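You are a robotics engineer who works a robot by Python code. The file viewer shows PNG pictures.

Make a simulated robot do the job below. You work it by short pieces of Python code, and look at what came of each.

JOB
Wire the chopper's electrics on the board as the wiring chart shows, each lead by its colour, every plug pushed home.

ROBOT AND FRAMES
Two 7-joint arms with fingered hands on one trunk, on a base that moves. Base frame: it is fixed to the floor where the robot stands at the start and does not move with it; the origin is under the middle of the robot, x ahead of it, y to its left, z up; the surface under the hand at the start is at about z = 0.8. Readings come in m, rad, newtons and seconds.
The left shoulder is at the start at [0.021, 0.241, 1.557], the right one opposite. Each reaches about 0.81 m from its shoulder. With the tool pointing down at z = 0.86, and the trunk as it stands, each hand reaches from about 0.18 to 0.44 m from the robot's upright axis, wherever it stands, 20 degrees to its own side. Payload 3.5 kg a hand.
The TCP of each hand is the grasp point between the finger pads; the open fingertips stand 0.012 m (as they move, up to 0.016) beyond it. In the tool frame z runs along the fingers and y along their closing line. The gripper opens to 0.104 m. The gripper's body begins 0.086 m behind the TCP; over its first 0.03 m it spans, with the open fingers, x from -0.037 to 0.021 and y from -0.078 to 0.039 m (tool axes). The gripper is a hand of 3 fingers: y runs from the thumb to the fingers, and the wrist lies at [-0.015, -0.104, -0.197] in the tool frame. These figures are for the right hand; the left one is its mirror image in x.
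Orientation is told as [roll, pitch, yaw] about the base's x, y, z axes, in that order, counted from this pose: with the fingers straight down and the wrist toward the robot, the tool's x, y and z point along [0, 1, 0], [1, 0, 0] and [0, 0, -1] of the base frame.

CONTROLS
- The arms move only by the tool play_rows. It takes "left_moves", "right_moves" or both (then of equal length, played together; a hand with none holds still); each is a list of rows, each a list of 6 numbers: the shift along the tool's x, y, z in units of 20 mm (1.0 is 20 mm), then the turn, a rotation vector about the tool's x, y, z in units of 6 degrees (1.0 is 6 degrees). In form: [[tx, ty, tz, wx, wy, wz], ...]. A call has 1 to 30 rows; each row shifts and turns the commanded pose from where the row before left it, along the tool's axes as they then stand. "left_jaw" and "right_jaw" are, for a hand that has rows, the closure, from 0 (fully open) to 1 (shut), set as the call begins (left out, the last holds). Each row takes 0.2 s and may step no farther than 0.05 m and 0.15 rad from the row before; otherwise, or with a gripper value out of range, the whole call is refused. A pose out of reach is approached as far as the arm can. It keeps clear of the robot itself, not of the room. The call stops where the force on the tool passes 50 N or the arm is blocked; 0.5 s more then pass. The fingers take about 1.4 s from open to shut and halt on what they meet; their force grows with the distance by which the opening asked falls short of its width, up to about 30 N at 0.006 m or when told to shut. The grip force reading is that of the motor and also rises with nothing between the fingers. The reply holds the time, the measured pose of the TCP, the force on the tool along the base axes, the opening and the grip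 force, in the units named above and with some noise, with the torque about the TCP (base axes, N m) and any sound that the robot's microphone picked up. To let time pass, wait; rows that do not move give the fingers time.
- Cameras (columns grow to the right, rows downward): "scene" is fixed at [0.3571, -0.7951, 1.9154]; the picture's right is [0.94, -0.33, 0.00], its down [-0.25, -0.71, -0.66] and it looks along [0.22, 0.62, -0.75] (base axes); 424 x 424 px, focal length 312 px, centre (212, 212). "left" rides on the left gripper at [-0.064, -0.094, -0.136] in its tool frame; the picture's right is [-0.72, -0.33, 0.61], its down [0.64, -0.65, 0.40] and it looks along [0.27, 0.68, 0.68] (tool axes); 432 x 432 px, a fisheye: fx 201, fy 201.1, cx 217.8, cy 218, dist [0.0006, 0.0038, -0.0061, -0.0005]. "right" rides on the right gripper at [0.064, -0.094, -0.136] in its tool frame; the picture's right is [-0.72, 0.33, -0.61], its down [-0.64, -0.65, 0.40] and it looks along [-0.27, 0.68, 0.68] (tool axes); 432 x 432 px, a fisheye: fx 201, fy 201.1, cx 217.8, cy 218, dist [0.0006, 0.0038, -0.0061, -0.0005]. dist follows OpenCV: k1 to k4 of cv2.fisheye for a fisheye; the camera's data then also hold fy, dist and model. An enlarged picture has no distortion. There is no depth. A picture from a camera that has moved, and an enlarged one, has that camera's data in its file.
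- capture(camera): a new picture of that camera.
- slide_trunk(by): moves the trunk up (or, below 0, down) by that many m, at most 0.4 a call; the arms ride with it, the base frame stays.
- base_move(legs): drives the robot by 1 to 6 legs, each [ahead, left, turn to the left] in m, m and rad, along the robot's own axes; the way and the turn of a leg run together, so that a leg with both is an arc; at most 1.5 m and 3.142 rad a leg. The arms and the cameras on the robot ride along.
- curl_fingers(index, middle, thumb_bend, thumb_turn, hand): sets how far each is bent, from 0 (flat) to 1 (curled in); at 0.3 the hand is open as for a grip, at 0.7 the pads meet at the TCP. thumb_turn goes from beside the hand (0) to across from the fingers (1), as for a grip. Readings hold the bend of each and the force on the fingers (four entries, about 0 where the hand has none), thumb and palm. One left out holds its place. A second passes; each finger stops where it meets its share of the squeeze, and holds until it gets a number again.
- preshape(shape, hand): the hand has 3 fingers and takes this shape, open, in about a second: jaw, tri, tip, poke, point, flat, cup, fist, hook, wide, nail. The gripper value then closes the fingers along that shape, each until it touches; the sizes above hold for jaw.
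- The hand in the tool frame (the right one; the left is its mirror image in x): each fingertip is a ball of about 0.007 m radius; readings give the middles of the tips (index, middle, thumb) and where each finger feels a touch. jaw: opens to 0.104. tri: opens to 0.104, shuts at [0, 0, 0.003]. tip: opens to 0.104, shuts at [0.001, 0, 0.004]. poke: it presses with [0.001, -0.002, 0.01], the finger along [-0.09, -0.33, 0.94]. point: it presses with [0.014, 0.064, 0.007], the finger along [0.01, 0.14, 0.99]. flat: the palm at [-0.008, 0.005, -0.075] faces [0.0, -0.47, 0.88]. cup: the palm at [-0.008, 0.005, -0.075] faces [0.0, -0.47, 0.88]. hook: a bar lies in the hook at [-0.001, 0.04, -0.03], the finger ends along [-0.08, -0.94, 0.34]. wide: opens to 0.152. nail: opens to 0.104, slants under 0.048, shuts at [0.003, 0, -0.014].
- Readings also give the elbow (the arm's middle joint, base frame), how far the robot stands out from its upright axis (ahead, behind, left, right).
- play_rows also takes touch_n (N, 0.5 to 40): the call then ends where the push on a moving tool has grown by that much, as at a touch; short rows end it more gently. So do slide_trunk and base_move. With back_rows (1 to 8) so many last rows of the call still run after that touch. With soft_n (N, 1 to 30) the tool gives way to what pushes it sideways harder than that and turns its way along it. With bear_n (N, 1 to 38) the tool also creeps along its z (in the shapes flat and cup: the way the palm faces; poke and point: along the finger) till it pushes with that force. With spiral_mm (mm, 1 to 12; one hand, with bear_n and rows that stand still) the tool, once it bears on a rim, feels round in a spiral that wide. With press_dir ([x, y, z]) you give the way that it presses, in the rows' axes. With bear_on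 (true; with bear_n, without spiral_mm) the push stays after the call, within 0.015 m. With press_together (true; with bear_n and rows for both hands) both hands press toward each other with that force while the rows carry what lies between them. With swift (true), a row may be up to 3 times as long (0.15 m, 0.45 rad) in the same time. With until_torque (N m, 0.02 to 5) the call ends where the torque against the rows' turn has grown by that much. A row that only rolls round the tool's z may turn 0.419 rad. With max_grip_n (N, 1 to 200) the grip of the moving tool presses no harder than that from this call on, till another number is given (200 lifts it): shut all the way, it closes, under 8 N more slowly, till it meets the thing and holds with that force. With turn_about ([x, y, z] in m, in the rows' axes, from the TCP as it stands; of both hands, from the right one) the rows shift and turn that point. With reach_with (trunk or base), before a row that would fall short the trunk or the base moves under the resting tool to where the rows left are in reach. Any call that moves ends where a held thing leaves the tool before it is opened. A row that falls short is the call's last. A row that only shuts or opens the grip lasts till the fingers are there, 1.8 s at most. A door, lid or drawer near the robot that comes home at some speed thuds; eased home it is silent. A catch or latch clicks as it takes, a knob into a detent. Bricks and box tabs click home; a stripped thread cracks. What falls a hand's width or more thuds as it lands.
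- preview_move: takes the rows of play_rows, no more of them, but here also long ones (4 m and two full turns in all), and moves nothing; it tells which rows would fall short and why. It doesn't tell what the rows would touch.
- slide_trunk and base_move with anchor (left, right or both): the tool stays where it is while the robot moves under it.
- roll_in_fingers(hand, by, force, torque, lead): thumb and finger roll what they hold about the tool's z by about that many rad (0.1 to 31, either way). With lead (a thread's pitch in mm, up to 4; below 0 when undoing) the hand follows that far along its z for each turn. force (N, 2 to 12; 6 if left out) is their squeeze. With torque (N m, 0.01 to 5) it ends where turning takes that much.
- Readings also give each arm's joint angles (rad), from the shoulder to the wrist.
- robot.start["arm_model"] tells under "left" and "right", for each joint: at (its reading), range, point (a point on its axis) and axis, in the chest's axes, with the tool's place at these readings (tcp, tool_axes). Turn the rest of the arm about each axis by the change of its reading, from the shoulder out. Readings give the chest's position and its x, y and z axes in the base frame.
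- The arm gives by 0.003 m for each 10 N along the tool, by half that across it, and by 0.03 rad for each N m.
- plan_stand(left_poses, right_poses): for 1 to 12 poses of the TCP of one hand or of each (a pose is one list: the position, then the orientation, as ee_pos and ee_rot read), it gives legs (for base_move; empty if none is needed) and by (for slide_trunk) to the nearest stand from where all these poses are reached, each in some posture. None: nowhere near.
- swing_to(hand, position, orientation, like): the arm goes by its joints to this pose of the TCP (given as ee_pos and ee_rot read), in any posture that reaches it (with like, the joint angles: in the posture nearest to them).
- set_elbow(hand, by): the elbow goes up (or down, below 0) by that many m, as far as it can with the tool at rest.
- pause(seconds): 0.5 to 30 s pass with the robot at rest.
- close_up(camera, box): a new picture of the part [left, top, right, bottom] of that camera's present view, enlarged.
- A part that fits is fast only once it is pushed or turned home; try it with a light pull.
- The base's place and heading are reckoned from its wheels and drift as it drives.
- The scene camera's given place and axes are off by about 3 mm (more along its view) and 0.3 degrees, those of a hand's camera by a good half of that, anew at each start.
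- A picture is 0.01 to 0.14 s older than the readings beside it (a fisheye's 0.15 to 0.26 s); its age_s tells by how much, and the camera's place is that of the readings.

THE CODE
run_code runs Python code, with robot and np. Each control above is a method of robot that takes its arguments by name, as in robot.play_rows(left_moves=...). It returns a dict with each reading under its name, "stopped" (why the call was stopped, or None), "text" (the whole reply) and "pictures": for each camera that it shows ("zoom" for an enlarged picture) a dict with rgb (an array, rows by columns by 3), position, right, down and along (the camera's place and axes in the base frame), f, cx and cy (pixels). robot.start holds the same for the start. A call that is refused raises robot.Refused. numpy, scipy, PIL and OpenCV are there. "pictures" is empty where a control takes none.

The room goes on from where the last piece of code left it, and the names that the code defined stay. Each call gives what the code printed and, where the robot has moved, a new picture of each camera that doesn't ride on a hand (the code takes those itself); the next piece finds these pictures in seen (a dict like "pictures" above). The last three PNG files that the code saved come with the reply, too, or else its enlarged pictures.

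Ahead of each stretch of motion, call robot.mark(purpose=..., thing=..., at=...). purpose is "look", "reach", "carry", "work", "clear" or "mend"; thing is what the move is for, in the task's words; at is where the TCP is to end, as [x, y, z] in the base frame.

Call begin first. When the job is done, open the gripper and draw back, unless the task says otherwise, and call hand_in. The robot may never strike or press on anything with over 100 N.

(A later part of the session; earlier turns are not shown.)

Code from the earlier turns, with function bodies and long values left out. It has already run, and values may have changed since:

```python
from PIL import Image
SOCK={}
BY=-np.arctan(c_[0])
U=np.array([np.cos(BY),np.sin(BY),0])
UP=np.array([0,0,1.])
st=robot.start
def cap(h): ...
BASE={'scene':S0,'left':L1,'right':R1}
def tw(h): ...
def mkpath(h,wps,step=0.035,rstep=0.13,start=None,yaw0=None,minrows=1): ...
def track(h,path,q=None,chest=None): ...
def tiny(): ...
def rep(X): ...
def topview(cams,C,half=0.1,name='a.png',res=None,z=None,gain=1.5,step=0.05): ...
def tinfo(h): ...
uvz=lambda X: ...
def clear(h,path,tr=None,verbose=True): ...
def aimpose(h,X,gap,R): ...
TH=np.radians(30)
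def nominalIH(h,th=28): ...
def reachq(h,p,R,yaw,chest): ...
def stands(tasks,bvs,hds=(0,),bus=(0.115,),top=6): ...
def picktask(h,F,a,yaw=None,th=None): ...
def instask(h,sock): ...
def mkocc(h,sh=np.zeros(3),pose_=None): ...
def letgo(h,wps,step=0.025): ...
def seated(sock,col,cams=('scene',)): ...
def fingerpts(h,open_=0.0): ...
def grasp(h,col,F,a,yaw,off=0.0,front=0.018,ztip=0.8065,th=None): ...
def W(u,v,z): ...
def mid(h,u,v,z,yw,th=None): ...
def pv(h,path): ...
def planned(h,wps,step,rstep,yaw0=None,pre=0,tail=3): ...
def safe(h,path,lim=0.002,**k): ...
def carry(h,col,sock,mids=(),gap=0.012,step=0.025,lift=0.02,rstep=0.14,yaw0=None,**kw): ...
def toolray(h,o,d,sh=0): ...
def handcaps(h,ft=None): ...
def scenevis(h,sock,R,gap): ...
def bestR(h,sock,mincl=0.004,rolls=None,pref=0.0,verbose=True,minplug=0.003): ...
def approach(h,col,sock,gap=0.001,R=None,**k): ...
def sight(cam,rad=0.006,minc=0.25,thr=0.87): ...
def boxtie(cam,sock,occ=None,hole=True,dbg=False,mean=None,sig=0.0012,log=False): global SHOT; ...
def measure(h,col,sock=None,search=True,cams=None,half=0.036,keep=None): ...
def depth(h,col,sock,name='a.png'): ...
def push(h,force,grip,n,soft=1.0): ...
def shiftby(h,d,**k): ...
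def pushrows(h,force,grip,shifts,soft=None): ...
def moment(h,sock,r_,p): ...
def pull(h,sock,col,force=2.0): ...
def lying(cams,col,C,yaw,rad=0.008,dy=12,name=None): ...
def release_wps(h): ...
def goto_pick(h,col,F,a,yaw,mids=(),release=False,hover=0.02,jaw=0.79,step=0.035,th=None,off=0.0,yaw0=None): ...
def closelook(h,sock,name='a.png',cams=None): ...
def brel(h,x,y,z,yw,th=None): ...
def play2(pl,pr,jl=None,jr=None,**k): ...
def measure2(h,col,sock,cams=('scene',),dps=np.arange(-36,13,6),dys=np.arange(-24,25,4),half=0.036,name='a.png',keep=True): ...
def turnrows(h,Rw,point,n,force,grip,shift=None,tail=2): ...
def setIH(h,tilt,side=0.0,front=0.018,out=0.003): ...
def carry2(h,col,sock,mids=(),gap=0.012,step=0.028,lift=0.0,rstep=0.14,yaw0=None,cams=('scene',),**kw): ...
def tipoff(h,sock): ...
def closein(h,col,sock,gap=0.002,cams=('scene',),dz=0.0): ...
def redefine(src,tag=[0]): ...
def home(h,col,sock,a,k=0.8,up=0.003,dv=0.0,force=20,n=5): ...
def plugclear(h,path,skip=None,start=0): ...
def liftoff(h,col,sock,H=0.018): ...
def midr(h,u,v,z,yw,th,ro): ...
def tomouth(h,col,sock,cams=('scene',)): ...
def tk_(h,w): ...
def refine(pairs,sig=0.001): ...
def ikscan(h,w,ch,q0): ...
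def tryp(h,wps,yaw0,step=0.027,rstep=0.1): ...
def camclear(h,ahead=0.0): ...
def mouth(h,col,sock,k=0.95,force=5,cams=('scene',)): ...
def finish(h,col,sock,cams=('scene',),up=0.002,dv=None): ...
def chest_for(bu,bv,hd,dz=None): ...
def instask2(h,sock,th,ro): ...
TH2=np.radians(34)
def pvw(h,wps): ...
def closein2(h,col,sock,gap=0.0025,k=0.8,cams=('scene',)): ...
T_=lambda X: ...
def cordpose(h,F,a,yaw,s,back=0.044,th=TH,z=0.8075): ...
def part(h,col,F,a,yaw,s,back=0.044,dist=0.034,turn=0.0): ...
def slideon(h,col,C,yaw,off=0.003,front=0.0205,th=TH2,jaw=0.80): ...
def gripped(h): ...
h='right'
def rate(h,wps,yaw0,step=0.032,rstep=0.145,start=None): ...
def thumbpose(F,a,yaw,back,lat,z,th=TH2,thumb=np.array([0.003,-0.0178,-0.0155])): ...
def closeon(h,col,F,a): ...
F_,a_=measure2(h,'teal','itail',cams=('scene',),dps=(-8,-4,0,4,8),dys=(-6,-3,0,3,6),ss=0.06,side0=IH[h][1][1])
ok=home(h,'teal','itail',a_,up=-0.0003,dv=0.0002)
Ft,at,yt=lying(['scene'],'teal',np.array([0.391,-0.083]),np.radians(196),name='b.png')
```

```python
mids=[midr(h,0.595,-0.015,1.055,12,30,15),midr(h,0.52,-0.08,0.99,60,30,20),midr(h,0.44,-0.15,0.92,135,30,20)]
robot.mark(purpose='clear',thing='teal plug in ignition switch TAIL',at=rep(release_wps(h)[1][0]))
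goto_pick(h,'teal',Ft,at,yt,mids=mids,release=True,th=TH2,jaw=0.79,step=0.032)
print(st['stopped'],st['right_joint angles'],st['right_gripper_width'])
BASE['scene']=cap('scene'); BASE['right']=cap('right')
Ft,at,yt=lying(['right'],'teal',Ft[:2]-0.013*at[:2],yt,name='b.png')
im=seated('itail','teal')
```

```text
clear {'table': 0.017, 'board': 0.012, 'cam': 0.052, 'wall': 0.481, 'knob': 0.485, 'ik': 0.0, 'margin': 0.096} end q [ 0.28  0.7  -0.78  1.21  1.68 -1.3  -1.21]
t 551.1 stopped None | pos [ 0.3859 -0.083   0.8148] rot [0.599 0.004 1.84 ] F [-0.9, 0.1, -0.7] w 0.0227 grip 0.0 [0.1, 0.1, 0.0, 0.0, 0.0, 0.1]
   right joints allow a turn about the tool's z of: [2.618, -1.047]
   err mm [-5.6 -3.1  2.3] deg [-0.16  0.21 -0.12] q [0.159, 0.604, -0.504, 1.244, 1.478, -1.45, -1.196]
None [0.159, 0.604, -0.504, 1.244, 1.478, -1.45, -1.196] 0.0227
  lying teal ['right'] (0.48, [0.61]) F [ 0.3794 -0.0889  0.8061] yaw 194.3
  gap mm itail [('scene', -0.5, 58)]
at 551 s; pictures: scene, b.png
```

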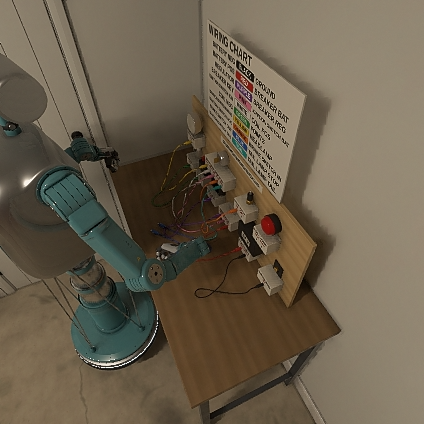

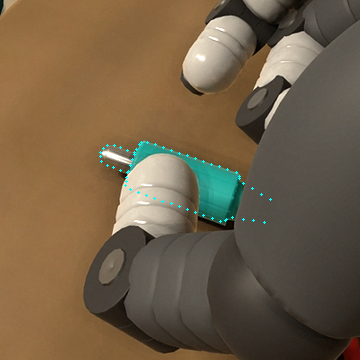

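```python
r_=grasp(h,'teal',Ft,at,yt,0.0,front=0.0205,ztip=0.807,th=TH2)
print(gripped(h))
setIH(h,29,-1,0.019,0.003)
p,R=tw(h)
for rolls in ([-10],[0],[10]):
    Ri=bestR(h,'tail',rolls=rolls); pi,_=aimpose(h,SOCK['tail'],0.012,Ri)
    mids=[midr(h,0.43,-0.19,0.90,140,30,20),midr(h,0.52,-0.27,0.99,60,30,15)]
    wps=[(p+0.024*UP,R,yt)]+mids+[(pi-0.022*U+0.003*UP,Ri,BY),(pi,Ri,BY)]
    print(rolls,rate(h,wps,yt,0.03,0.14)); clear(h,mkpath(h,wps,0.03,0.14,yaw0=yt))
```

```text
down: err [ 4.1  1.2 -0.1] F [-0.7, -0.8, 7.5] [2.4, 0.0, 0.0, 0.0, 3.8, 0.0] tips z [0.8064, 0.8079]
   tips [0.0029, 0.0099, -0.0138] [0.0029, -0.0124, -0.0157] touch [[0.0018, 0.0068, -0.0118], None, [0.0019, -0.0075, -0.0149]] forces [6.1, 0.0, 0.0, 0.1, 4.1, 0.0] mean [-0.2, -0.08, 3.59]
  closed: w 0.009 tips z [0.8066, 0.8082]
  plug ['right'] [83] shift [0. 0. 0.] 0 tip(tool) [29.3 -0.5  5.4] own-only [29.3 -0.5  5.4] tilt 36.6 side 2.5 front 22.6 off y -0.6 out 1.1 F z 0.8059
True
  tail: hand tilt 29 roll -10 clearance 0.0158 to plugs 0.0869 plug pitch -0.2 scene sees 1.00
[-10] ({'n': 30, 'q6': 0.06, 'q4': 2.48, 'dq': 0.44, 'marg': 0.03, 'board': 0.038, 'cam': 0.046, 'ik': 0.444}, 'every row is in reach')
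clear {'table': -0.003, 'board': 0.038, 'cam': 0.046, 'wall': 0.639, 'knob': 0.605, 'ik': 0.444, 'margin': 0.03} end q [-1.12  1.91  0.73  2.45  2.83  1.98  0.21]
  tail: hand tilt 29 roll 0 clearance 0.0151 to plugs 0.0943 plug pitch 0.0 scene sees 1.00
[0] ({'n': 30, 'q6': 0.01, 'q4': 2.48, 'dq': 0.49, 'marg': 0.03, 'board': 0.038, 'cam': 0.056, 'ik': 0.406}, 'every row is in reach')
clear {'table': -0.003, 'board': 0.038, 'cam': 0.056, 'wall': 0.639, 'knob': 0.605, 'ik': 0.406, 'margin': 0.03} end q [-1.12  1.84  0.68  2.43  2.83  1.85  0.25]
  tail: hand tilt 29 roll 10 clearance 0.0144 to plugs 0.1000 plug pitch 0.2 scene sees 1.00
[10] ({'n': 29, 'q6': 0.09, 'q4': 2.31, 'dq': 0.43, 'marg': 0.03, 'board': 0.038, 'cam': 0.073, 'ik': 0.236}, 'every row is in reach')
clear {'table': -0.003, 'board': 0.038, 'cam': 0.073, 'wall': 0.639, 'knob': 0.605, 'ik': 0.236, 'margin': 0.03} end q [-1.12  2.54 -0.48  2.06  2.83  0.37  2.23]
at 554 s; pictures: scene, a.png
```

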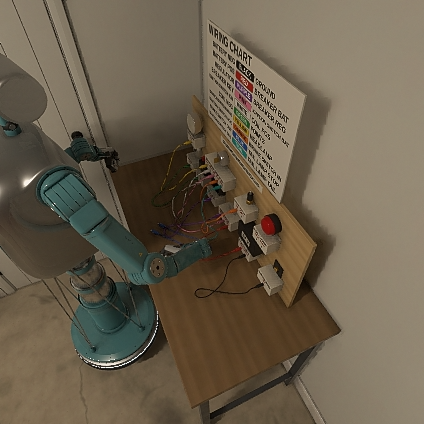

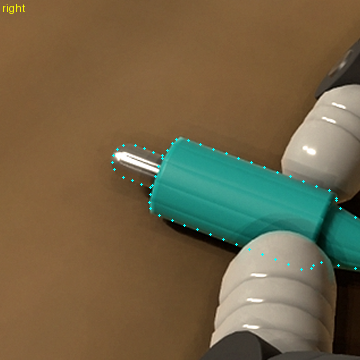

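```python
setIH(h,29,1,0.022,0.003)
Ri=bestR(h,'tail',rolls=[0]); pi,_=aimpose(h,SOCK['tail'],0.012,Ri)
for m1,m2 in [((0.43,-0.17,0.92,140,30,30),(0.52,-0.23,1.0,60,30,25)),((0.44,-0.16,0.92,135,30,25),(0.53,-0.2,1.01,55,30,20)),((0.44,-0.19,0.93,140,30,35),(0.53,-0.25,1.01,60,30,30))]:
    mids=[midr(h,*m1),midr(h,*m2)]
    wps=[(p+0.024*UP,R,yt)]+mids+[(pi-0.022*U+0.003*UP,Ri,BY),(pi,Ri,BY)]
    print(rate(h,wps,yt,0.03,0.14)); clear(h,mkpath(h,wps,0.03,0.14,yaw0=yt))
tiny()
```

```text
tail: hand tilt 29 roll 0 clearance 0.0179 to plugs 0.0953 plug pitch 0.0 scene sees 1.00
({'n': 30, 'q6': 0.31, 'q4': 2.29, 'dq': 0.38, 'marg': 0.08, 'board': 0.039, 'cam': 0.061, 'ik': 0.0}, 'every row is in reach')
clear {'table': -0.003, 'board': 0.039, 'cam': 0.061, 'wall': 0.639, 'knob': 0.603, 'ik': 0.0, 'margin': 0.079} end q [ 0.4   1.06 -0.63  1.87  0.29 -1.78  2.6 ]
({'n': 30, 'q6': 0.4, 'q4': 2.32, 'dq': 0.38, 'marg': 0.16, 'board': 0.039, 'cam': 0.061, 'ik': 0.0}, 'every row is in reach')
clear {'table': -0.003, 'board': 0.039, 'cam': 0.061, 'wall': 0.639, 'knob': 0.603, 'ik': 0.0, 'margin': 0.161} end q [ 0.2   0.8  -0.23  1.87  0.01 -1.83  2.28]
({'n': 31, 'q6': 0.28, 'q4': 2.25, 'dq': 0.4, 'marg': 0.08, 'board': 0.039, 'cam': 0.061, 'ik': 0.0}, 'every row is in reach')
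clear {'table': -0.003, 'board': 0.039, 'cam': 0.061, 'wall': 0.639, 'knob': 0.603, 'ik': 0.0, 'margin': 0.08} end q [ 0.44  1.09 -0.69  1.87  0.32 -1.77  2.63]
at 554 s; pictures: scene, t.png
```

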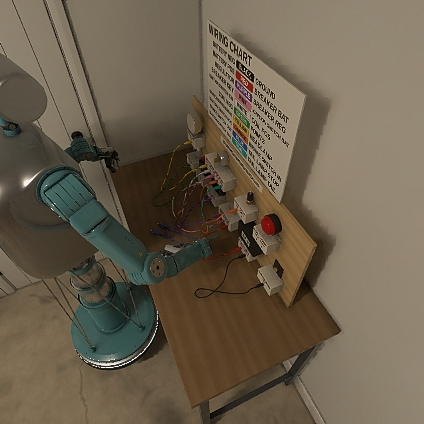

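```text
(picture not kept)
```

```python
mids=[midr(h,0.44,-0.16,0.92,135,30,25),midr(h,0.53,-0.2,1.01,55,30,20)]
r_=carry2(h,'teal','tail',lift=0.024,mids=mids,rolls=[0],yaw0=yt,step=0.03)
print(np.round(uvz(tipoff(h,'tail'))*1e3,1))
```

```text
tail: hand tilt 29 roll 0 clearance 0.0179 to plugs 0.0953 plug pitch 0.0 scene sees 1.00
clear {'table': -0.003, 'board': 0.039, 'cam': 0.061, 'wall': 0.639, 'knob': 0.603, 'ik': 0.0, 'margin': 0.161} end q [ 0.16  0.47  0.06  1.87 -0.31 -1.77  1.92]
t 560.9 stopped None | pos [ 0.6783 -0.2295  1.0223] rot [ 0.507  0.002 -1.468] F [1.0, 0.4, -1.1] w 0.007 grip 5.0 [4.5, 0.1, 0.0, 0.0, 4.3, 0.0]
   right joints allow a turn about the tool's z of: [3.665, -6.283]
   err mm [-2.7  2.6 -1.7] deg [ 0.14  0.02 -0.14] q [0.161, 0.553, -0.014, 1.878, -0.229, -1.808, 2.021]
   tips [0.0024, 0.01, -0.0137] [0.0038, -0.0126, -0.0152] touch [[0.0033, 0.0044, -0.0134], None, [0.0024, -0.0064, -0.0126]] forces [4.5, 0.1, 0.0, 0.0, 4.3, 0.0] mean [0.33, -0.02, -0.32]
   cand 120 [78. 42.] tip-hole uvz [-17.3   5.   -2.4] axis yaw,pitch [ 1.6 -0.1]
   cand 120 [78. 42.] tip-hole uvz [-17.3   5.1  -2.4] axis yaw,pitch [ 1.7 -0.3]
   cand 120 [78. 42.] tip-hole uvz [-17.3   5.   -2.2] axis yaw,pitch [ 1.6 -0.2]
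  plug ['right', 'scene'] shift [-3.3  0.7 -0.4] 11 tilt 29.1 side -0.7 front 22.7 off y -0.5 out 2.8
[-17.3   5.   -2.4]
at 561 s; pictures: scene, a.png
```

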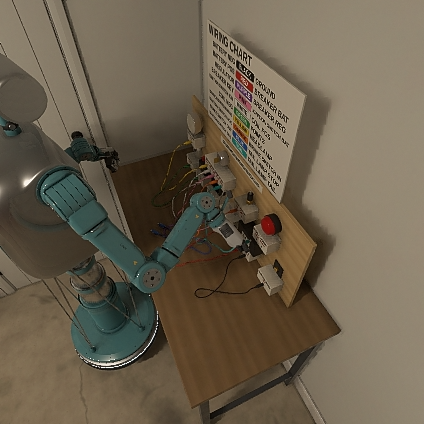

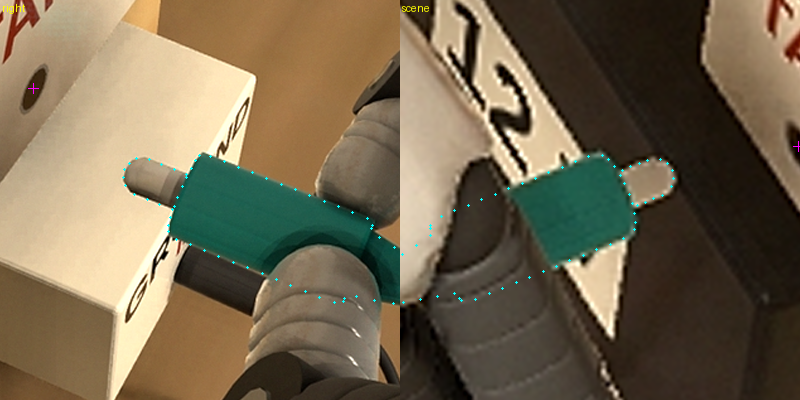

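```python
F_,a_=closein2(h,'teal','tail',gap=0.0025)
print(np.round(uvz(tipoff(h,'tail'))*1e3,1))
closelook(h,'tail',name='b.png')
```

```text
clearance when home 0.0206 every row is in reach
   cand 120 [79. 41.] tip-hole uvz [-1.8 -1.5 -0.6] axis yaw,pitch [ 0.4 -0.2]
   cand 120 [79. 41.] tip-hole uvz [-1.8 -1.5 -0.6] axis yaw,pitch [ 0.4 -0.2]
   cand 120 [79. 41.] tip-hole uvz [-1.8 -1.5 -0.6] axis yaw,pitch [ 0.4 -0.2]
  plug ['right', 'scene'] shift [-3.2  1.5 -0.9] 10 tilt 29.1 side -0.7 front 22.8 off y -0.2 out 2.9
[-1.8 -1.5 -0.6]
at 562 s; pictures: scene, a.png, b.png
```

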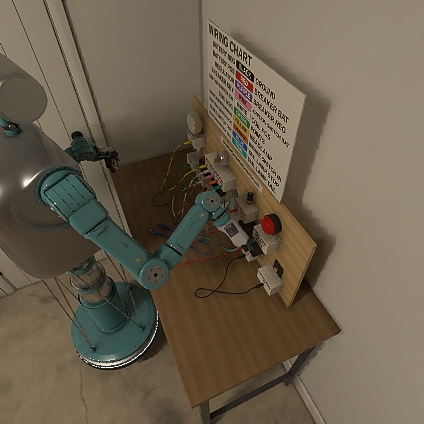

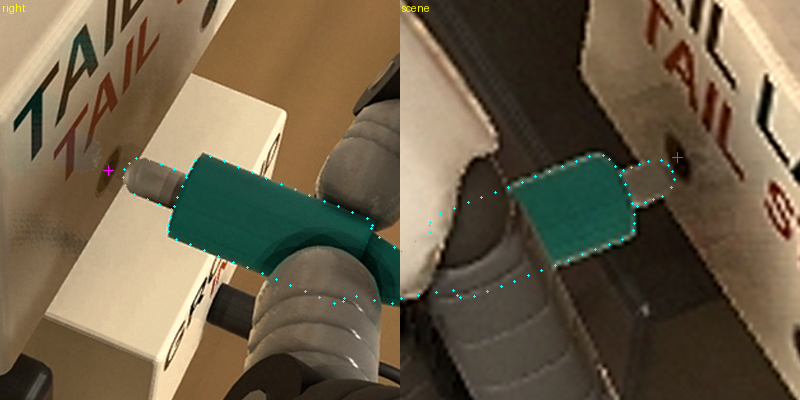

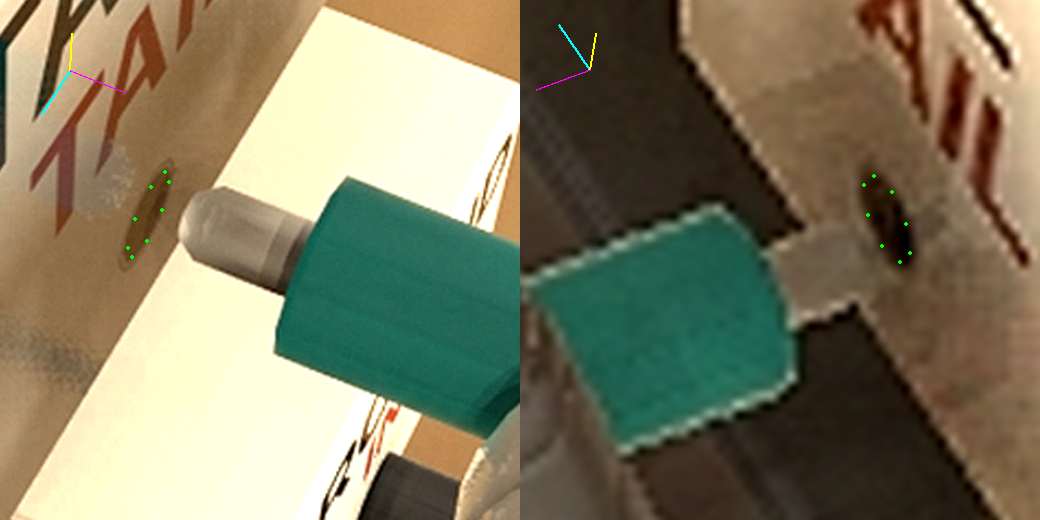

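```python
F_,a_=mouth(h,'teal','tail',k=0.85)
print(np.round(uvz(tipoff(h,'tail'))*1e3,1))
closelook(h,'tail',name='b.png')
```

```text
centred by [0.2 3.  0.3]
  push 5 N: moved uvz [ 3.6 -0.6 -0.3] F [-2.2  0.2  0.1] mean [-0.8 -0.  -0.2] grip 7.8 touch [[0.0031, 0.0055, -0.0116], None, [0.0019, -0.007, -0.0135]] [] None
   cand 107 [70. 38.] tip-hole uvz [ 1.7  0.5 -0.5] axis yaw,pitch [0.7 1.6]
   cand 107 [70. 38.] tip-hole uvz [ 1.7  0.5 -0.5] axis yaw,pitch [0.7 1.7]
   cand 107 [70. 38.] tip-hole uvz [ 1.7  0.5 -0.5] axis yaw,pitch [0.7 1.6]
  plug ['right', 'scene'] shift [-3.2  1.5 -0.9] 0 tilt 27.4 side -0.9 front 22.4 off y 0.4 out 3.8
   touch uvz [[-29.9, -6.0, -0.1], [-31.8, 6.5, 1.0]] F uvz [-0.8 -0.  -0.2] torque [-0.02, -0.01, -0.02]
[ 1.7  0.5 -0.5]
at 564 s; pictures: scene, a.png, b.png
```

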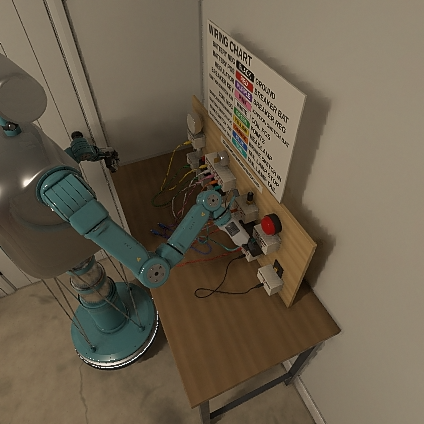

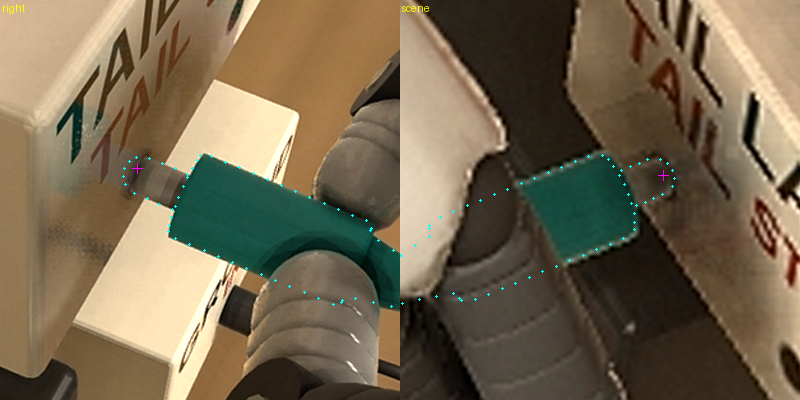

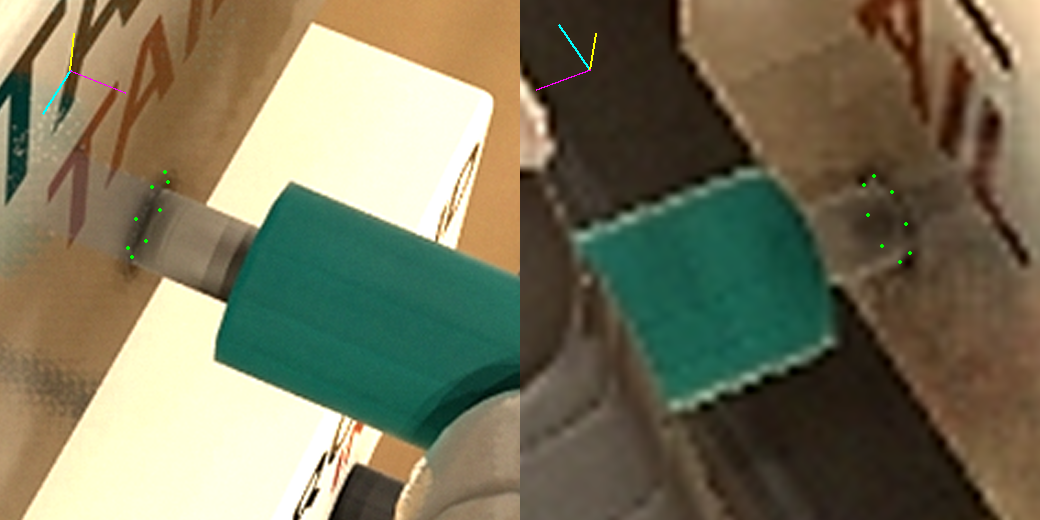

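```python
ok=home(h,'teal','tail',a_,up=0.0015,dv=0.0003); print(ok)
closelook(h,'tail',name='b.png')
```

```text
turned [-0.   0.4 -0.7] F [-13.2  -0.1  -3.3] grip 26.0 ['heard: snap'] None
  gap -1.0 mm, aside -1.0, angle 0, score 67 | pinch uvz [-21.5   1.4   3.3]
   touch uvz [[-19.1, -3.2, 0.0], [-20.3, 7.3, 0.3]] F uvz [-10.7   0.4  -2. ] torque [0.05, -0.16, -0.02]
  pull: F 2.0 moved mm -2.8 [] None
True
at 567 s; pictures: scene, a.png, b.png
```

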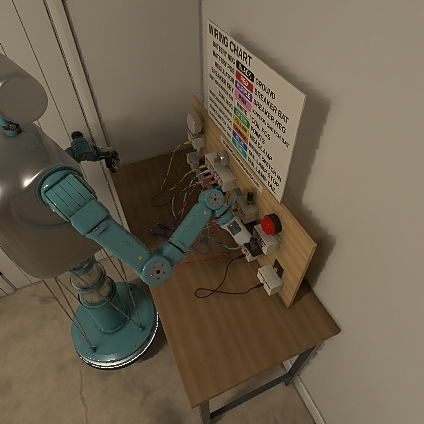

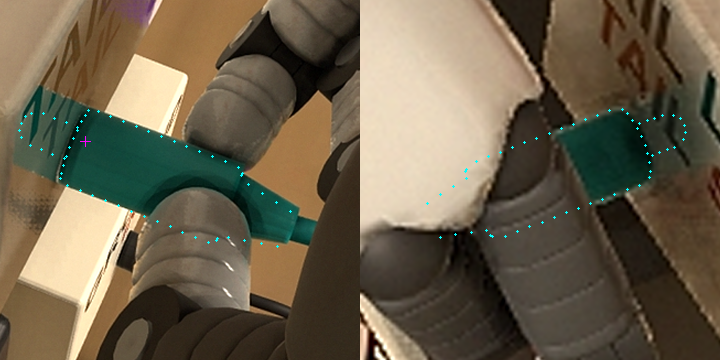

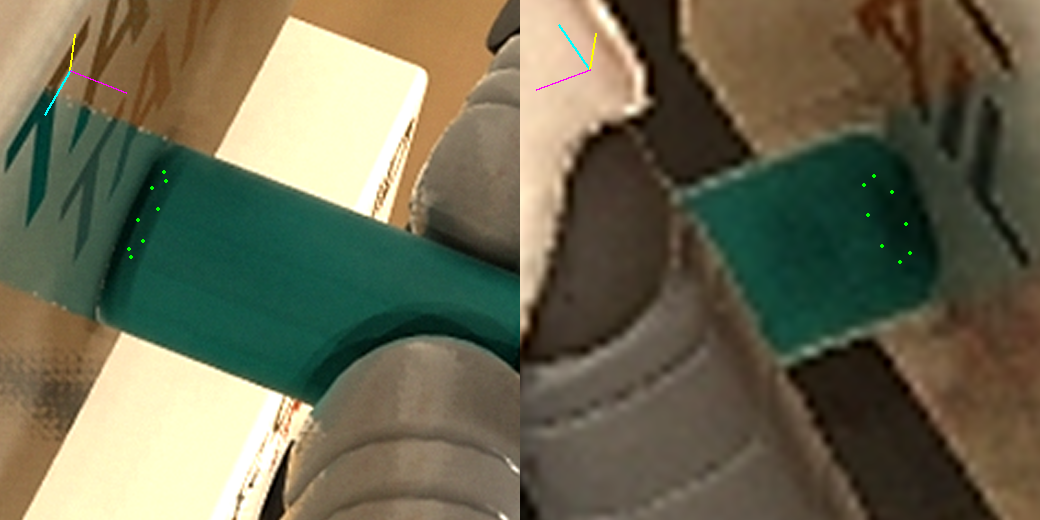

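```python
BASE['scene']=cap('scene'); BASE['left']=cap('left')
topview(['scene'],np.array([0.43,0.10,0.806]),0.075,'top.png',gain=1.9,step=0.02)
topview(['scene','left'],np.array([0.50,0.04,0.806]),0.17,'top2.png',gain=1.9,step=0.05)
```

```text
at 567 s; pictures: top.png, top2.png
```

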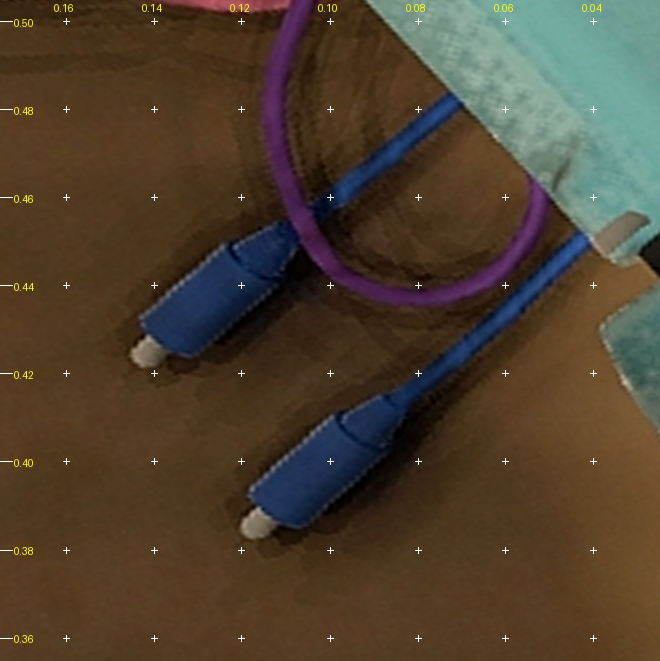

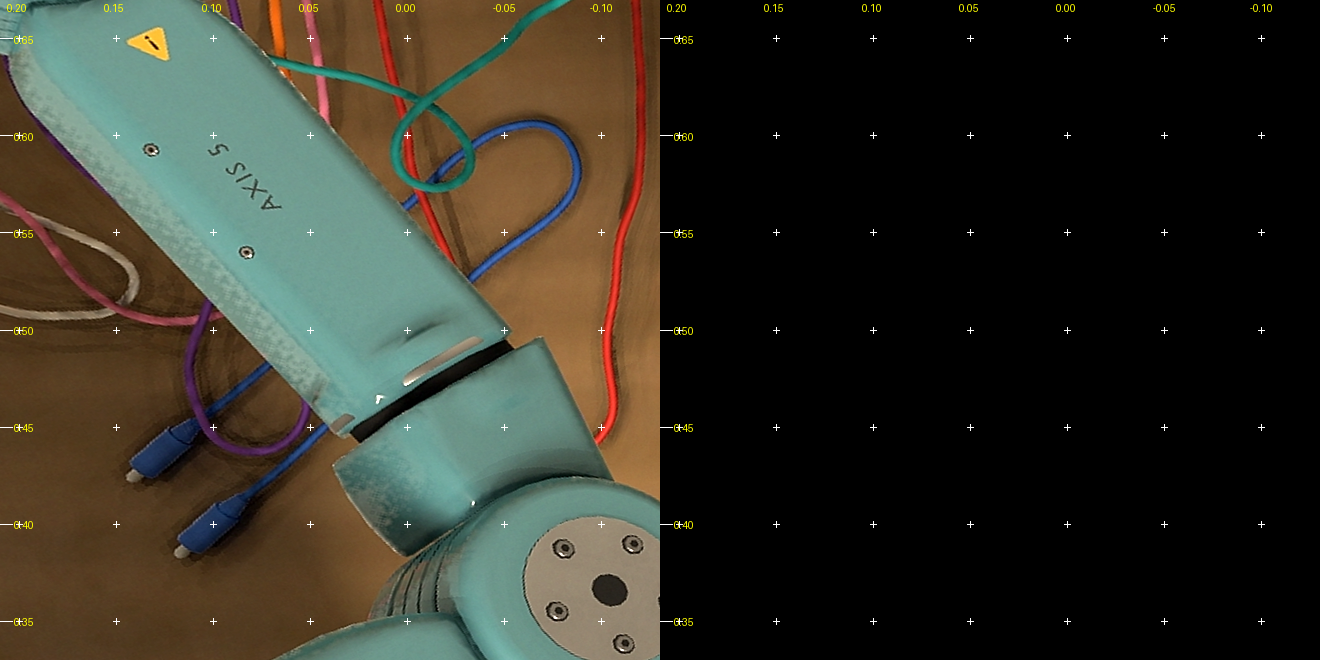

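```python
Fb,ab,yb=lying(['scene'],'blue',np.array([0.4365,0.1265]),np.radians(131),name='b.png')
_,pg,Rg,_=picktask(h,Fb,ab,yb,TH2)
for m2,m3 in [((0.49,-0.16,1.02,55,30,20),(0.44,0.0,0.93,105,30,20)),((0.49,-0.16,1.0,50,30,15),(0.44,0.0,0.91,100,30,10)),((0.50,-0.16,1.02,55,30,25),(0.46,0.0,0.95,110,30,25))]:
    mids=[midr(h,0.59,-0.285,1.055,12,30,8),midr(h,*m2),midr(h,*m3)]
    wps=release_wps(h)+mids+[(pg+0.05*UP,Rg,yb),(pg+0.02*UP,Rg,yb),(pg,Rg,yb)]
    path=mkpath(h,wps,0.035,0.145,yaw0=BY)
    print(rate(h,wps,BY,0.035)[0],pv(h,path)[:330]); print(track(h,path)[-1][0].round(2))
    w2=wps+[(pg+0.02*UP,Rg,yb),midr(h,0.375,0.13,0.85,131,30,5),midr(h,0.36,0.20,0.88,120,30,10)]
    print('   ',rate(h,w2,BY,0.045,0.145)[0],pvw(h,[w for w in w2]))
```

```text
lying blue ['scene'] (0.77, [1.0]) F [0.4288 0.1349 0.8061] yaw 130.9
{'n': 23, 'q6': 0.33, 'q4': 2.48, 'dq': 0.18, 'marg': 0.03, 'board': 0.017, 'cam': 0.042, 'ik': 0.0} every row is in reach
[ 0.24  0.48 -0.91  1.34  1.   -0.33  0.23]
    {'n': 26, 'q6': 0.35, 'q4': 2.48, 'dq': 0.26, 'marg': 0.03, 'board': 0.017, 'cam': 0.042, 'ik': 0.0} every row is in reach
{'n': 22, 'q6': 0.3, 'q4': 2.48, 'dq': 0.19, 'marg': 0.04, 'board': 0.017, 'cam': 0.042, 'ik': 0.0} every row is in reach
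[ 0.27  0.5  -0.97  1.34  0.98 -0.3   0.29]
    {'n': 25, 'q6': 0.33, 'q4': 2.48, 'dq': 0.26, 'marg': 0.03, 'board': 0.017, 'cam': 0.042, 'ik': 0.0} every row is in reach
{'n': 24, 'q6': 0.3, 'q4': 2.43, 'dq': 0.2, 'marg': 0.08, 'board': 0.017, 'cam': 0.042, 'ik': 0.0} every row is in reach
[ 0.27  0.5  -0.98  1.34  0.98 -0.3   0.3 ]
    {'n': 27, 'q6': 0.32, 'q4': 2.43, 'dq': 0.26, 'marg': 0.08, 'board': 0.017, 'cam': 0.042, 'ik': 0.0} every row is in reach
at 567 s; pictures: scene, b.png
```

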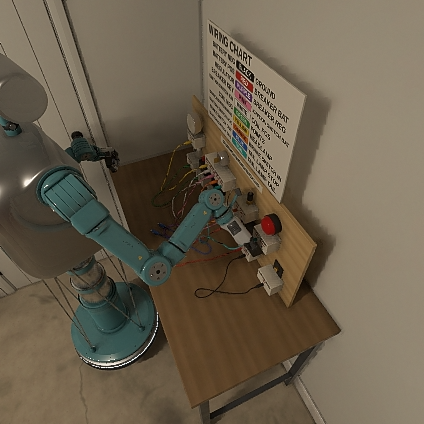

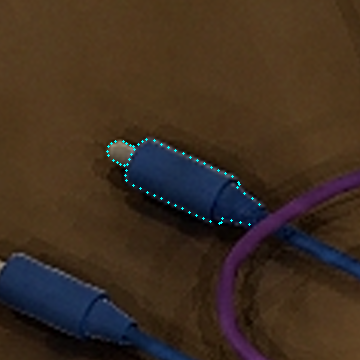

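```python
mids=[midr(h,0.59,-0.285,1.055,12,30,8),midr(h,0.50,-0.16,1.02,55,30,25),midr(h,0.455,0.0,0.95,110,30,25)]
robot.mark(purpose='clear',thing='teal plug in tail lamp TAIL',at=rep(release_wps(h)[1][0]))
goto_pick(h,'blue',Fb,ab,yb,mids=mids,release=True,th=TH2,jaw=0.80,step=0.035)
print(st['stopped'],st['right_joint angles'],st['right_gripper_width'])
BASE['scene']=cap('scene'); BASE['right']=cap('right')
Fb,ab,yb=lying(['right'],'blue',Fb[:2]-0.013*ab[:2],yb,name='b.png')
im=seated('tail','teal')
```

```text
clear {'table': 0.017, 'board': 0.017, 'cam': 0.042, 'wall': 0.469, 'knob': 0.487, 'ik': 0.0, 'margin': 0.086} end q [ 0.23  0.52 -0.9   1.44  0.88 -0.38  0.37]
t 573.1 stopped None | pos [0.4375 0.1309 0.8125] rot [0.585 0.003 0.724] F [-0.1, 0.3, -0.5] w 0.0209 grip 0.0 [0.1, 0.0, 0.0, 0.1, 0.1, 0.0]
   right joints allow a turn about the tool's z of: [0.873, -0.175]
   err mm [ 0.6  0.1 -2.4] deg [-0.45 -0.22 -0.13] q [0.101, 0.393, -0.637, 1.44, 0.908, -0.525, 0.117]
None [0.101, 0.393, -0.637, 1.44, 0.908, -0.525, 0.117] 0.0209
  lying blue ['right'] (0.67, [0.71]) F [0.4295 0.1339 0.8061] yaw 131.8
  gap mm tail [('scene', -0.5, 62)]
at 573 s; pictures: scene, b.png
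```

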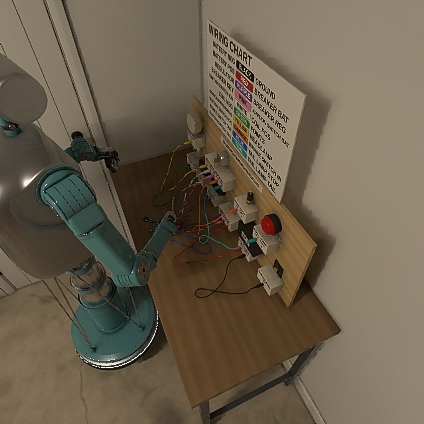

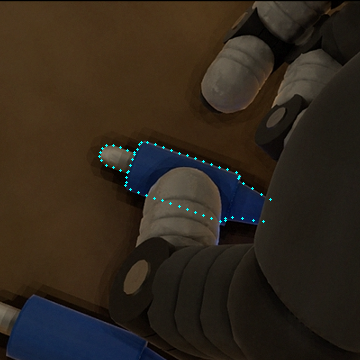

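```python
r_=grasp(h,'blue',Fb,ab,yb,0.0,front=0.0205,ztip=0.807,th=TH2)
print(gripped(h))
p,R=tw(h)
for w in [[midr(h,0.39,0.125,0.835,131,32,0),midr(h,0.36,0.19,0.86,122,30,5)],[midr(h,0.39,0.125,0.835,131,32,0),midr(h,0.365,0.20,0.86,115,30,8)]]:
    wps=[(p+0.012*UP,R,yb)]+w
    print(rate(h,wps,yb,0.025,0.14))
```

```text
down: err [ 0.1 -1.4  0.4] F [0.0, 0.5, 0.2] [0.1, 0.1, 0.0, 0.0, 0.0, 0.0] tips z [0.8071, 0.8073]
   tips [0.0028, 0.0089, -0.0125] [0.0031, -0.0131, -0.0151] touch [[0.0023, 0.0048, -0.012], None, [0.0015, -0.0077, -0.0139]] forces [5.8, 0.0, 0.0, 0.1, 6.1, 0.0] mean [-0.12, -0.46, 3.25]
  closed: w 0.0066 tips z [0.8063, 0.8086]
  plug ['right'] [82] shift [0. 0. 0.] 0 tip(tool) [27.8 -3.9  1.3] own-only [27.8 -3.9  1.3] tilt 35.4 side -0.7 front 18.4 off y -1.5 out -1.0 F z 0.8091
True
({'n': 9, 'q6': 0.45, 'q4': 1.71, 'dq': 0.17, 'marg': 0.5, 'board': 0.174, 'cam': 0.308, 'ik': 0.0}, 'every row is in reach')
({'n': 9, 'q6': 0.45, 'q4': 1.71, 'dq': 0.18, 'marg': 0.44, 'board': 0.174, 'cam': 0.308, 'ik': 0.0}, 'every row is in reach')
at 576 s; pictures: scene, a.png
```

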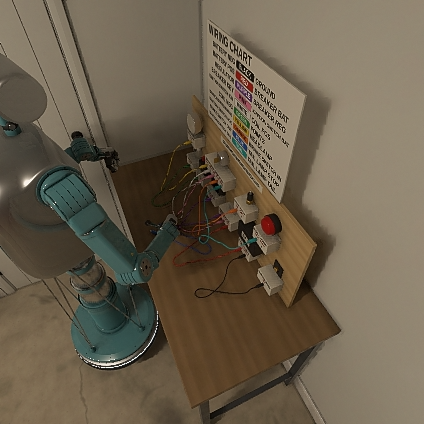

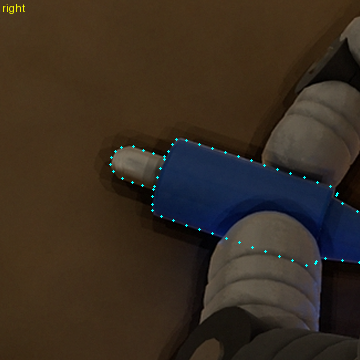

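```python
setIH(h,29,-1,0.0185,0.002)
wps=[(p+0.012*UP,R,yb),midr(h,0.395,0.13,0.83,131,32,0),midr(h,0.365,0.20,0.86,120,30,8)]
path=planned(h,wps,0.025,0.14,yb,tail=0)
robot.mark(purpose='carry',thing='blue lead, out from under the others, to BRAKE SWITCH OUT',at=rep(SOCK['bout']-0.03*U))
safe(h,path,jaw=1.0,max_grip_n=12); tinfo(h)
BASE['scene']=cap('scene'); BASE['right']=cap('right'); BASE['left']=cap('left')
topview(['scene','right'],np.array([0.48,0.05,0.806]),0.17,'b.png',gain=1.8,step=0.05)
```

```text
clear {'table': -0.002, 'board': 0.174, 'cam': 0.308, 'wall': 0.365, 'knob': 0.333, 'ik': 0.0, 'margin': 0.474} end q [ 0.03  0.07 -0.73  1.66  0.06 -0.9   0.87]
t 578.5 stopped None | pos [0.346  0.23   0.8584] rot [0.523 0.139 0.533] F [-0.7, 0.5, -0.7] w 0.0061 grip 11.8 [10.0, 0.1, 0.1, 0.0, 9.9, 0.0]
   right joints allow a turn about the tool's z of: [0.0, -0.698]
   err mm [-1.1  0.4 -1.4] deg [-0.23 -0.11 -0.04] q [-0.016, 0.017, -0.66, 1.649, 0.052, -0.908, 0.771]
   tips [0.0041, 0.009, -0.0131] [0.0031, -0.0131, -0.0151] touch [[0.0033, 0.0046, -0.0114], None, [0.0037, -0.0074, -0.0121]] forces [10.0, 0.1, 0.1, 0.0, 9.9, 0.0] mean None
at 579 s; pictures: scene, b.png
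```

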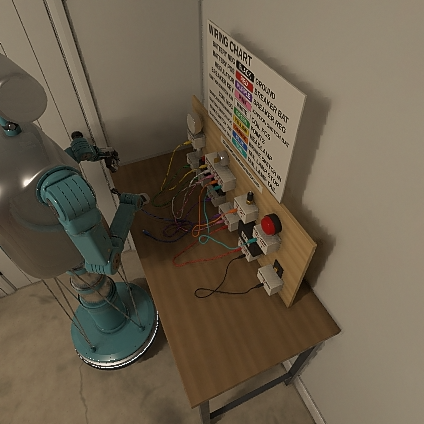

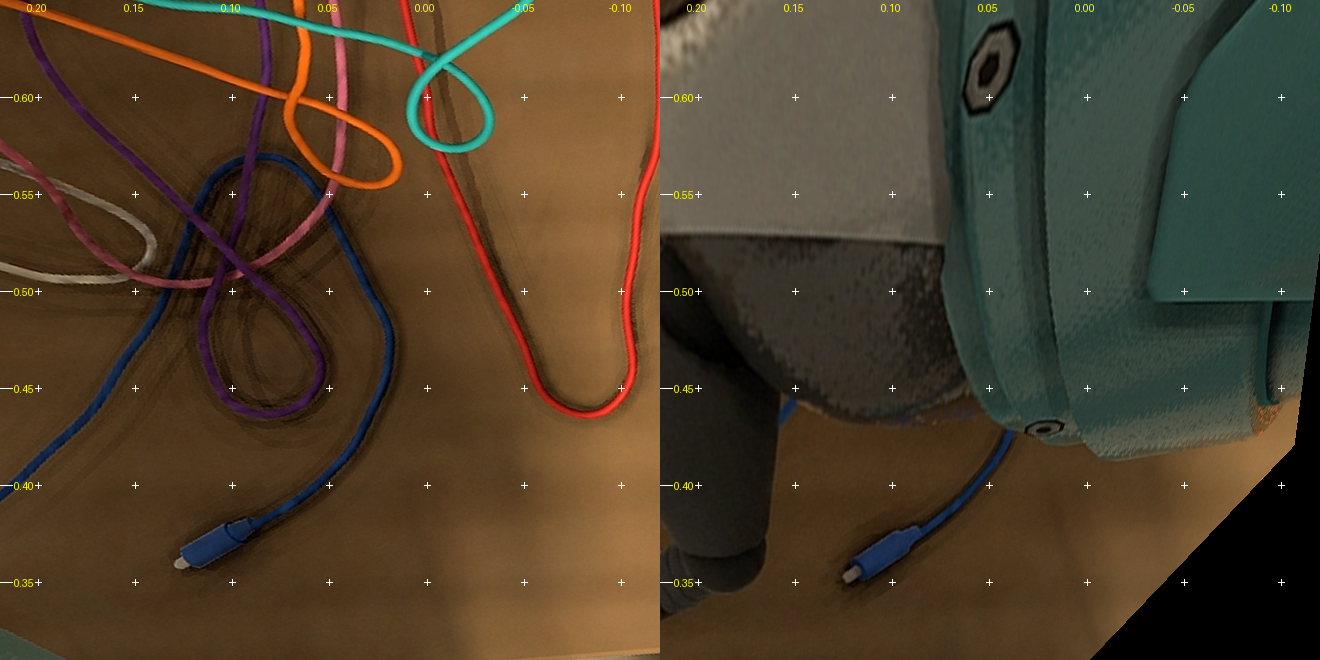

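```python
p,R=tw(h); y0=np.radians(120); print(uvz(p))
for w in [[(0.345,0.21,0.93,115,30,8),(0.335,0.20,1.03,105,30,10)],[(0.345,0.21,0.93,115,25,0),(0.335,0.20,1.04,105,20,-10)],[(0.345,0.21,0.93,110,25,-5),(0.335,0.19,1.05,95,20,-20)],[(0.345,0.21,0.93,120,25,10),(0.335,0.19,1.05,120,15,10)]]:
    wps=[midr(h,*x) for x in w]
    path=mkpath(h,wps,0.03,0.14,yaw0=y0); print(rate(h,wps,y0,0.03,0.14)[0],pv(h,path)[:200],track(h,path)[-1][0].round(2))
tiny()
```

```text
[0.3639 0.2005 0.8586]
{'n': 8, 'q6': 0.9, 'q4': 2.19, 'dq': 0.14, 'marg': 0.32, 'board': 0.261, 'cam': 0.387, 'ik': 0.0} every row is in reach [ 0.15  0.03 -0.95  2.19 -0.17 -1.62  1.32]
{'n': 9, 'q6': 0.9, 'q4': 2.15, 'dq': 0.13, 'marg': 0.33, 'board': 0.261, 'cam': 0.387, 'ik': 0.0} right hand would fall short: row 5, 6, 7, 8 (row 5: the arm would meet the robot's body; short by 0.006 m and 0.017 rad; the last pose is in reach with the trunk moved by 0.15 m; with reach_with the r [-0.02 -0.08 -1.08  2.15 -0.72 -1.52  1.11]
{'n': 9, 'q6': 0.9, 'q4': 2.08, 'dq': 0.22, 'marg': 0.28, 'board': 0.261, 'cam': 0.387, 'ik': 0.0} right hand would fall short: row 4, 5, 6, 7, 8 (row 4: the arm would meet the robot's body; short by 0.008 m and 0.035 rad; the last pose is in reach with the trunk moved by 0.15 m; with reach_with th [-0.14 -0.12 -1.15  2.08 -1.11 -1.45  1.23]
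{'n': 9, 'q6': 0.9, 'q4': 2.16, 'dq': 0.14, 'marg': 0.14, 'board': 0.261, 'cam': 0.387, 'ik': 0.0} every row is in reach [ 0.55  0.09 -1.11  2.16  0.18 -1.87  1.28]
at 580 s; pictures: scene, t.png
```

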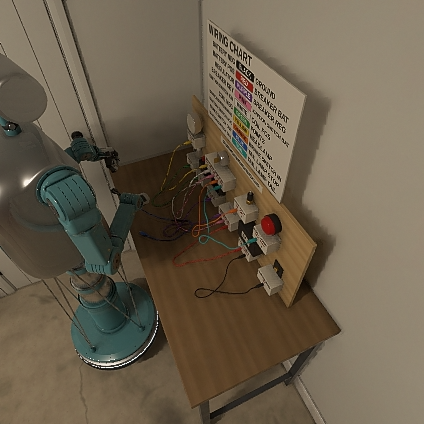

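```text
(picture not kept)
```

```python
Ri=bestR(h,'bout',rolls=np.arange(10,41,2)); pi,_=aimpose(h,SOCK['bout'],0.012,Ri)
up=[midr(h,0.345,0.21,0.93,115,30,10),midr(h,0.335,0.20,1.03,105,30,15)]
for w in [[(0.39,0.05,1.02,80,30,28),(0.51,-0.12,1.03,35,30,25)],[(0.40,0.06,1.0,70,30,25),(0.52,-0.12,1.02,30,30,22)],[(0.43,0.08,1.03,70,30,25),(0.53,-0.1,1.04,30,30,22)]]:
    wps=up+[midr(h,*x) for x in w]+[(pi-0.022*U+0.003*UP,Ri,BY),(pi,Ri,BY)]
    path=mkpath(h,wps,0.033,0.14,yaw0=y0); print(rate(h,wps,y0,0.033,0.14)[0],pv(h,path)[:200],track(h,path)[-1][0].round(2))
tiny()
```

```text
bout: hand tilt 29 roll 22 clearance 0.0138 to plugs 0.0035 plug pitch 0.4 scene sees 1.00
{'n': 25, 'q6': 0.9, 'q4': 2.48, 'dq': 0.16, 'marg': 0.03, 'board': 0.038, 'cam': 0.074, 'ik': 0.029} right hand would fall short: row 14 (row 14: joint 4 at its end (1 is at the shoulder); short by 0.028 m and 0.105 rad; another posture of the arm reaches the last pose; with reach_with the robot look [ 0.33  0.04  0.24  1.88 -0.39 -1.79  1.81]
{'n': 25, 'q6': 0.9, 'q4': 2.48, 'dq': 0.16, 'marg': 0.03, 'board': 0.038, 'cam': 0.074, 'ik': 0.004} every row is in reach [ 0.36 -0.06  0.33  1.88 -0.49 -1.73  1.7 ]
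{'n': 24, 'q6': 0.9, 'q4': 2.45, 'dq': 0.16, 'marg': 0.06, 'board': 0.038, 'cam': 0.074, 'ik': 0.0} every row is in reach [ 0.36 -0.07  0.33  1.88 -0.5  -1.73  1.69]
at 580 s; pictures: scene, t.png
```

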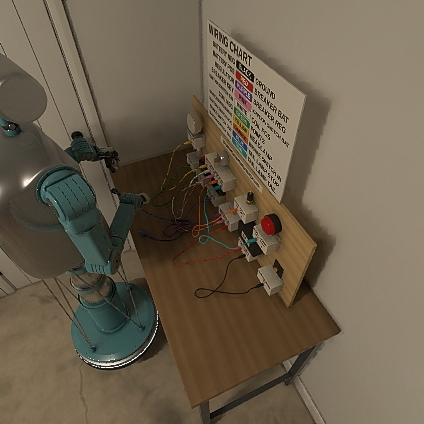

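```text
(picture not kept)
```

```python
path=planned(h,up,0.026,0.14,y0,tail=0)
safe(h,path,jaw=1.0,max_grip_n=12); tinfo(h)
BASE['scene']=cap('scene'); BASE['right']=cap('right'); BASE['left']=cap('left')
topview(['scene','right'],np.array([0.46,0.10,0.806]),0.17,'b.png',gain=1.8,step=0.05)
Image.fromarray(BASE['right']['rgb']).resize((864,864)).save('r.png')
```

```text
clear {'table': 0.058, 'board': 0.261, 'cam': 0.387, 'wall': 0.359, 'knob': 0.308, 'ik': 0.0, 'margin': 0.327} end q [ 0.24  0.06 -0.95  2.18 -0.03 -1.68  1.41]
t 582.4 stopped None | pos [0.3201 0.2267 1.0322] rot [0.525 0.264 0.273] F [-0.2, 0.0, -0.7] w 0.0061 grip 12.0 [10.2, 0.0, 0.1, 0.0, 9.9, 0.0]
   right joints allow a turn about the tool's z of: [0.175, -1.571]
   err mm [ 4. -1.  1.] deg [ 0.13  0.07 -0.23] q [0.208, 0.038, -0.909, 2.178, -0.04, -1.681, 1.358]
   tips [0.0041, 0.009, -0.0131] [0.0031, -0.0131, -0.0151] touch [[0.0029, 0.0035, -0.0108], None, [0.0045, -0.0077, -0.0117]] forces [10.2, 0.0, 0.1, 0.0, 9.9, 0.0] mean None
at 583 s; pictures: scene, b.png, r.png
```

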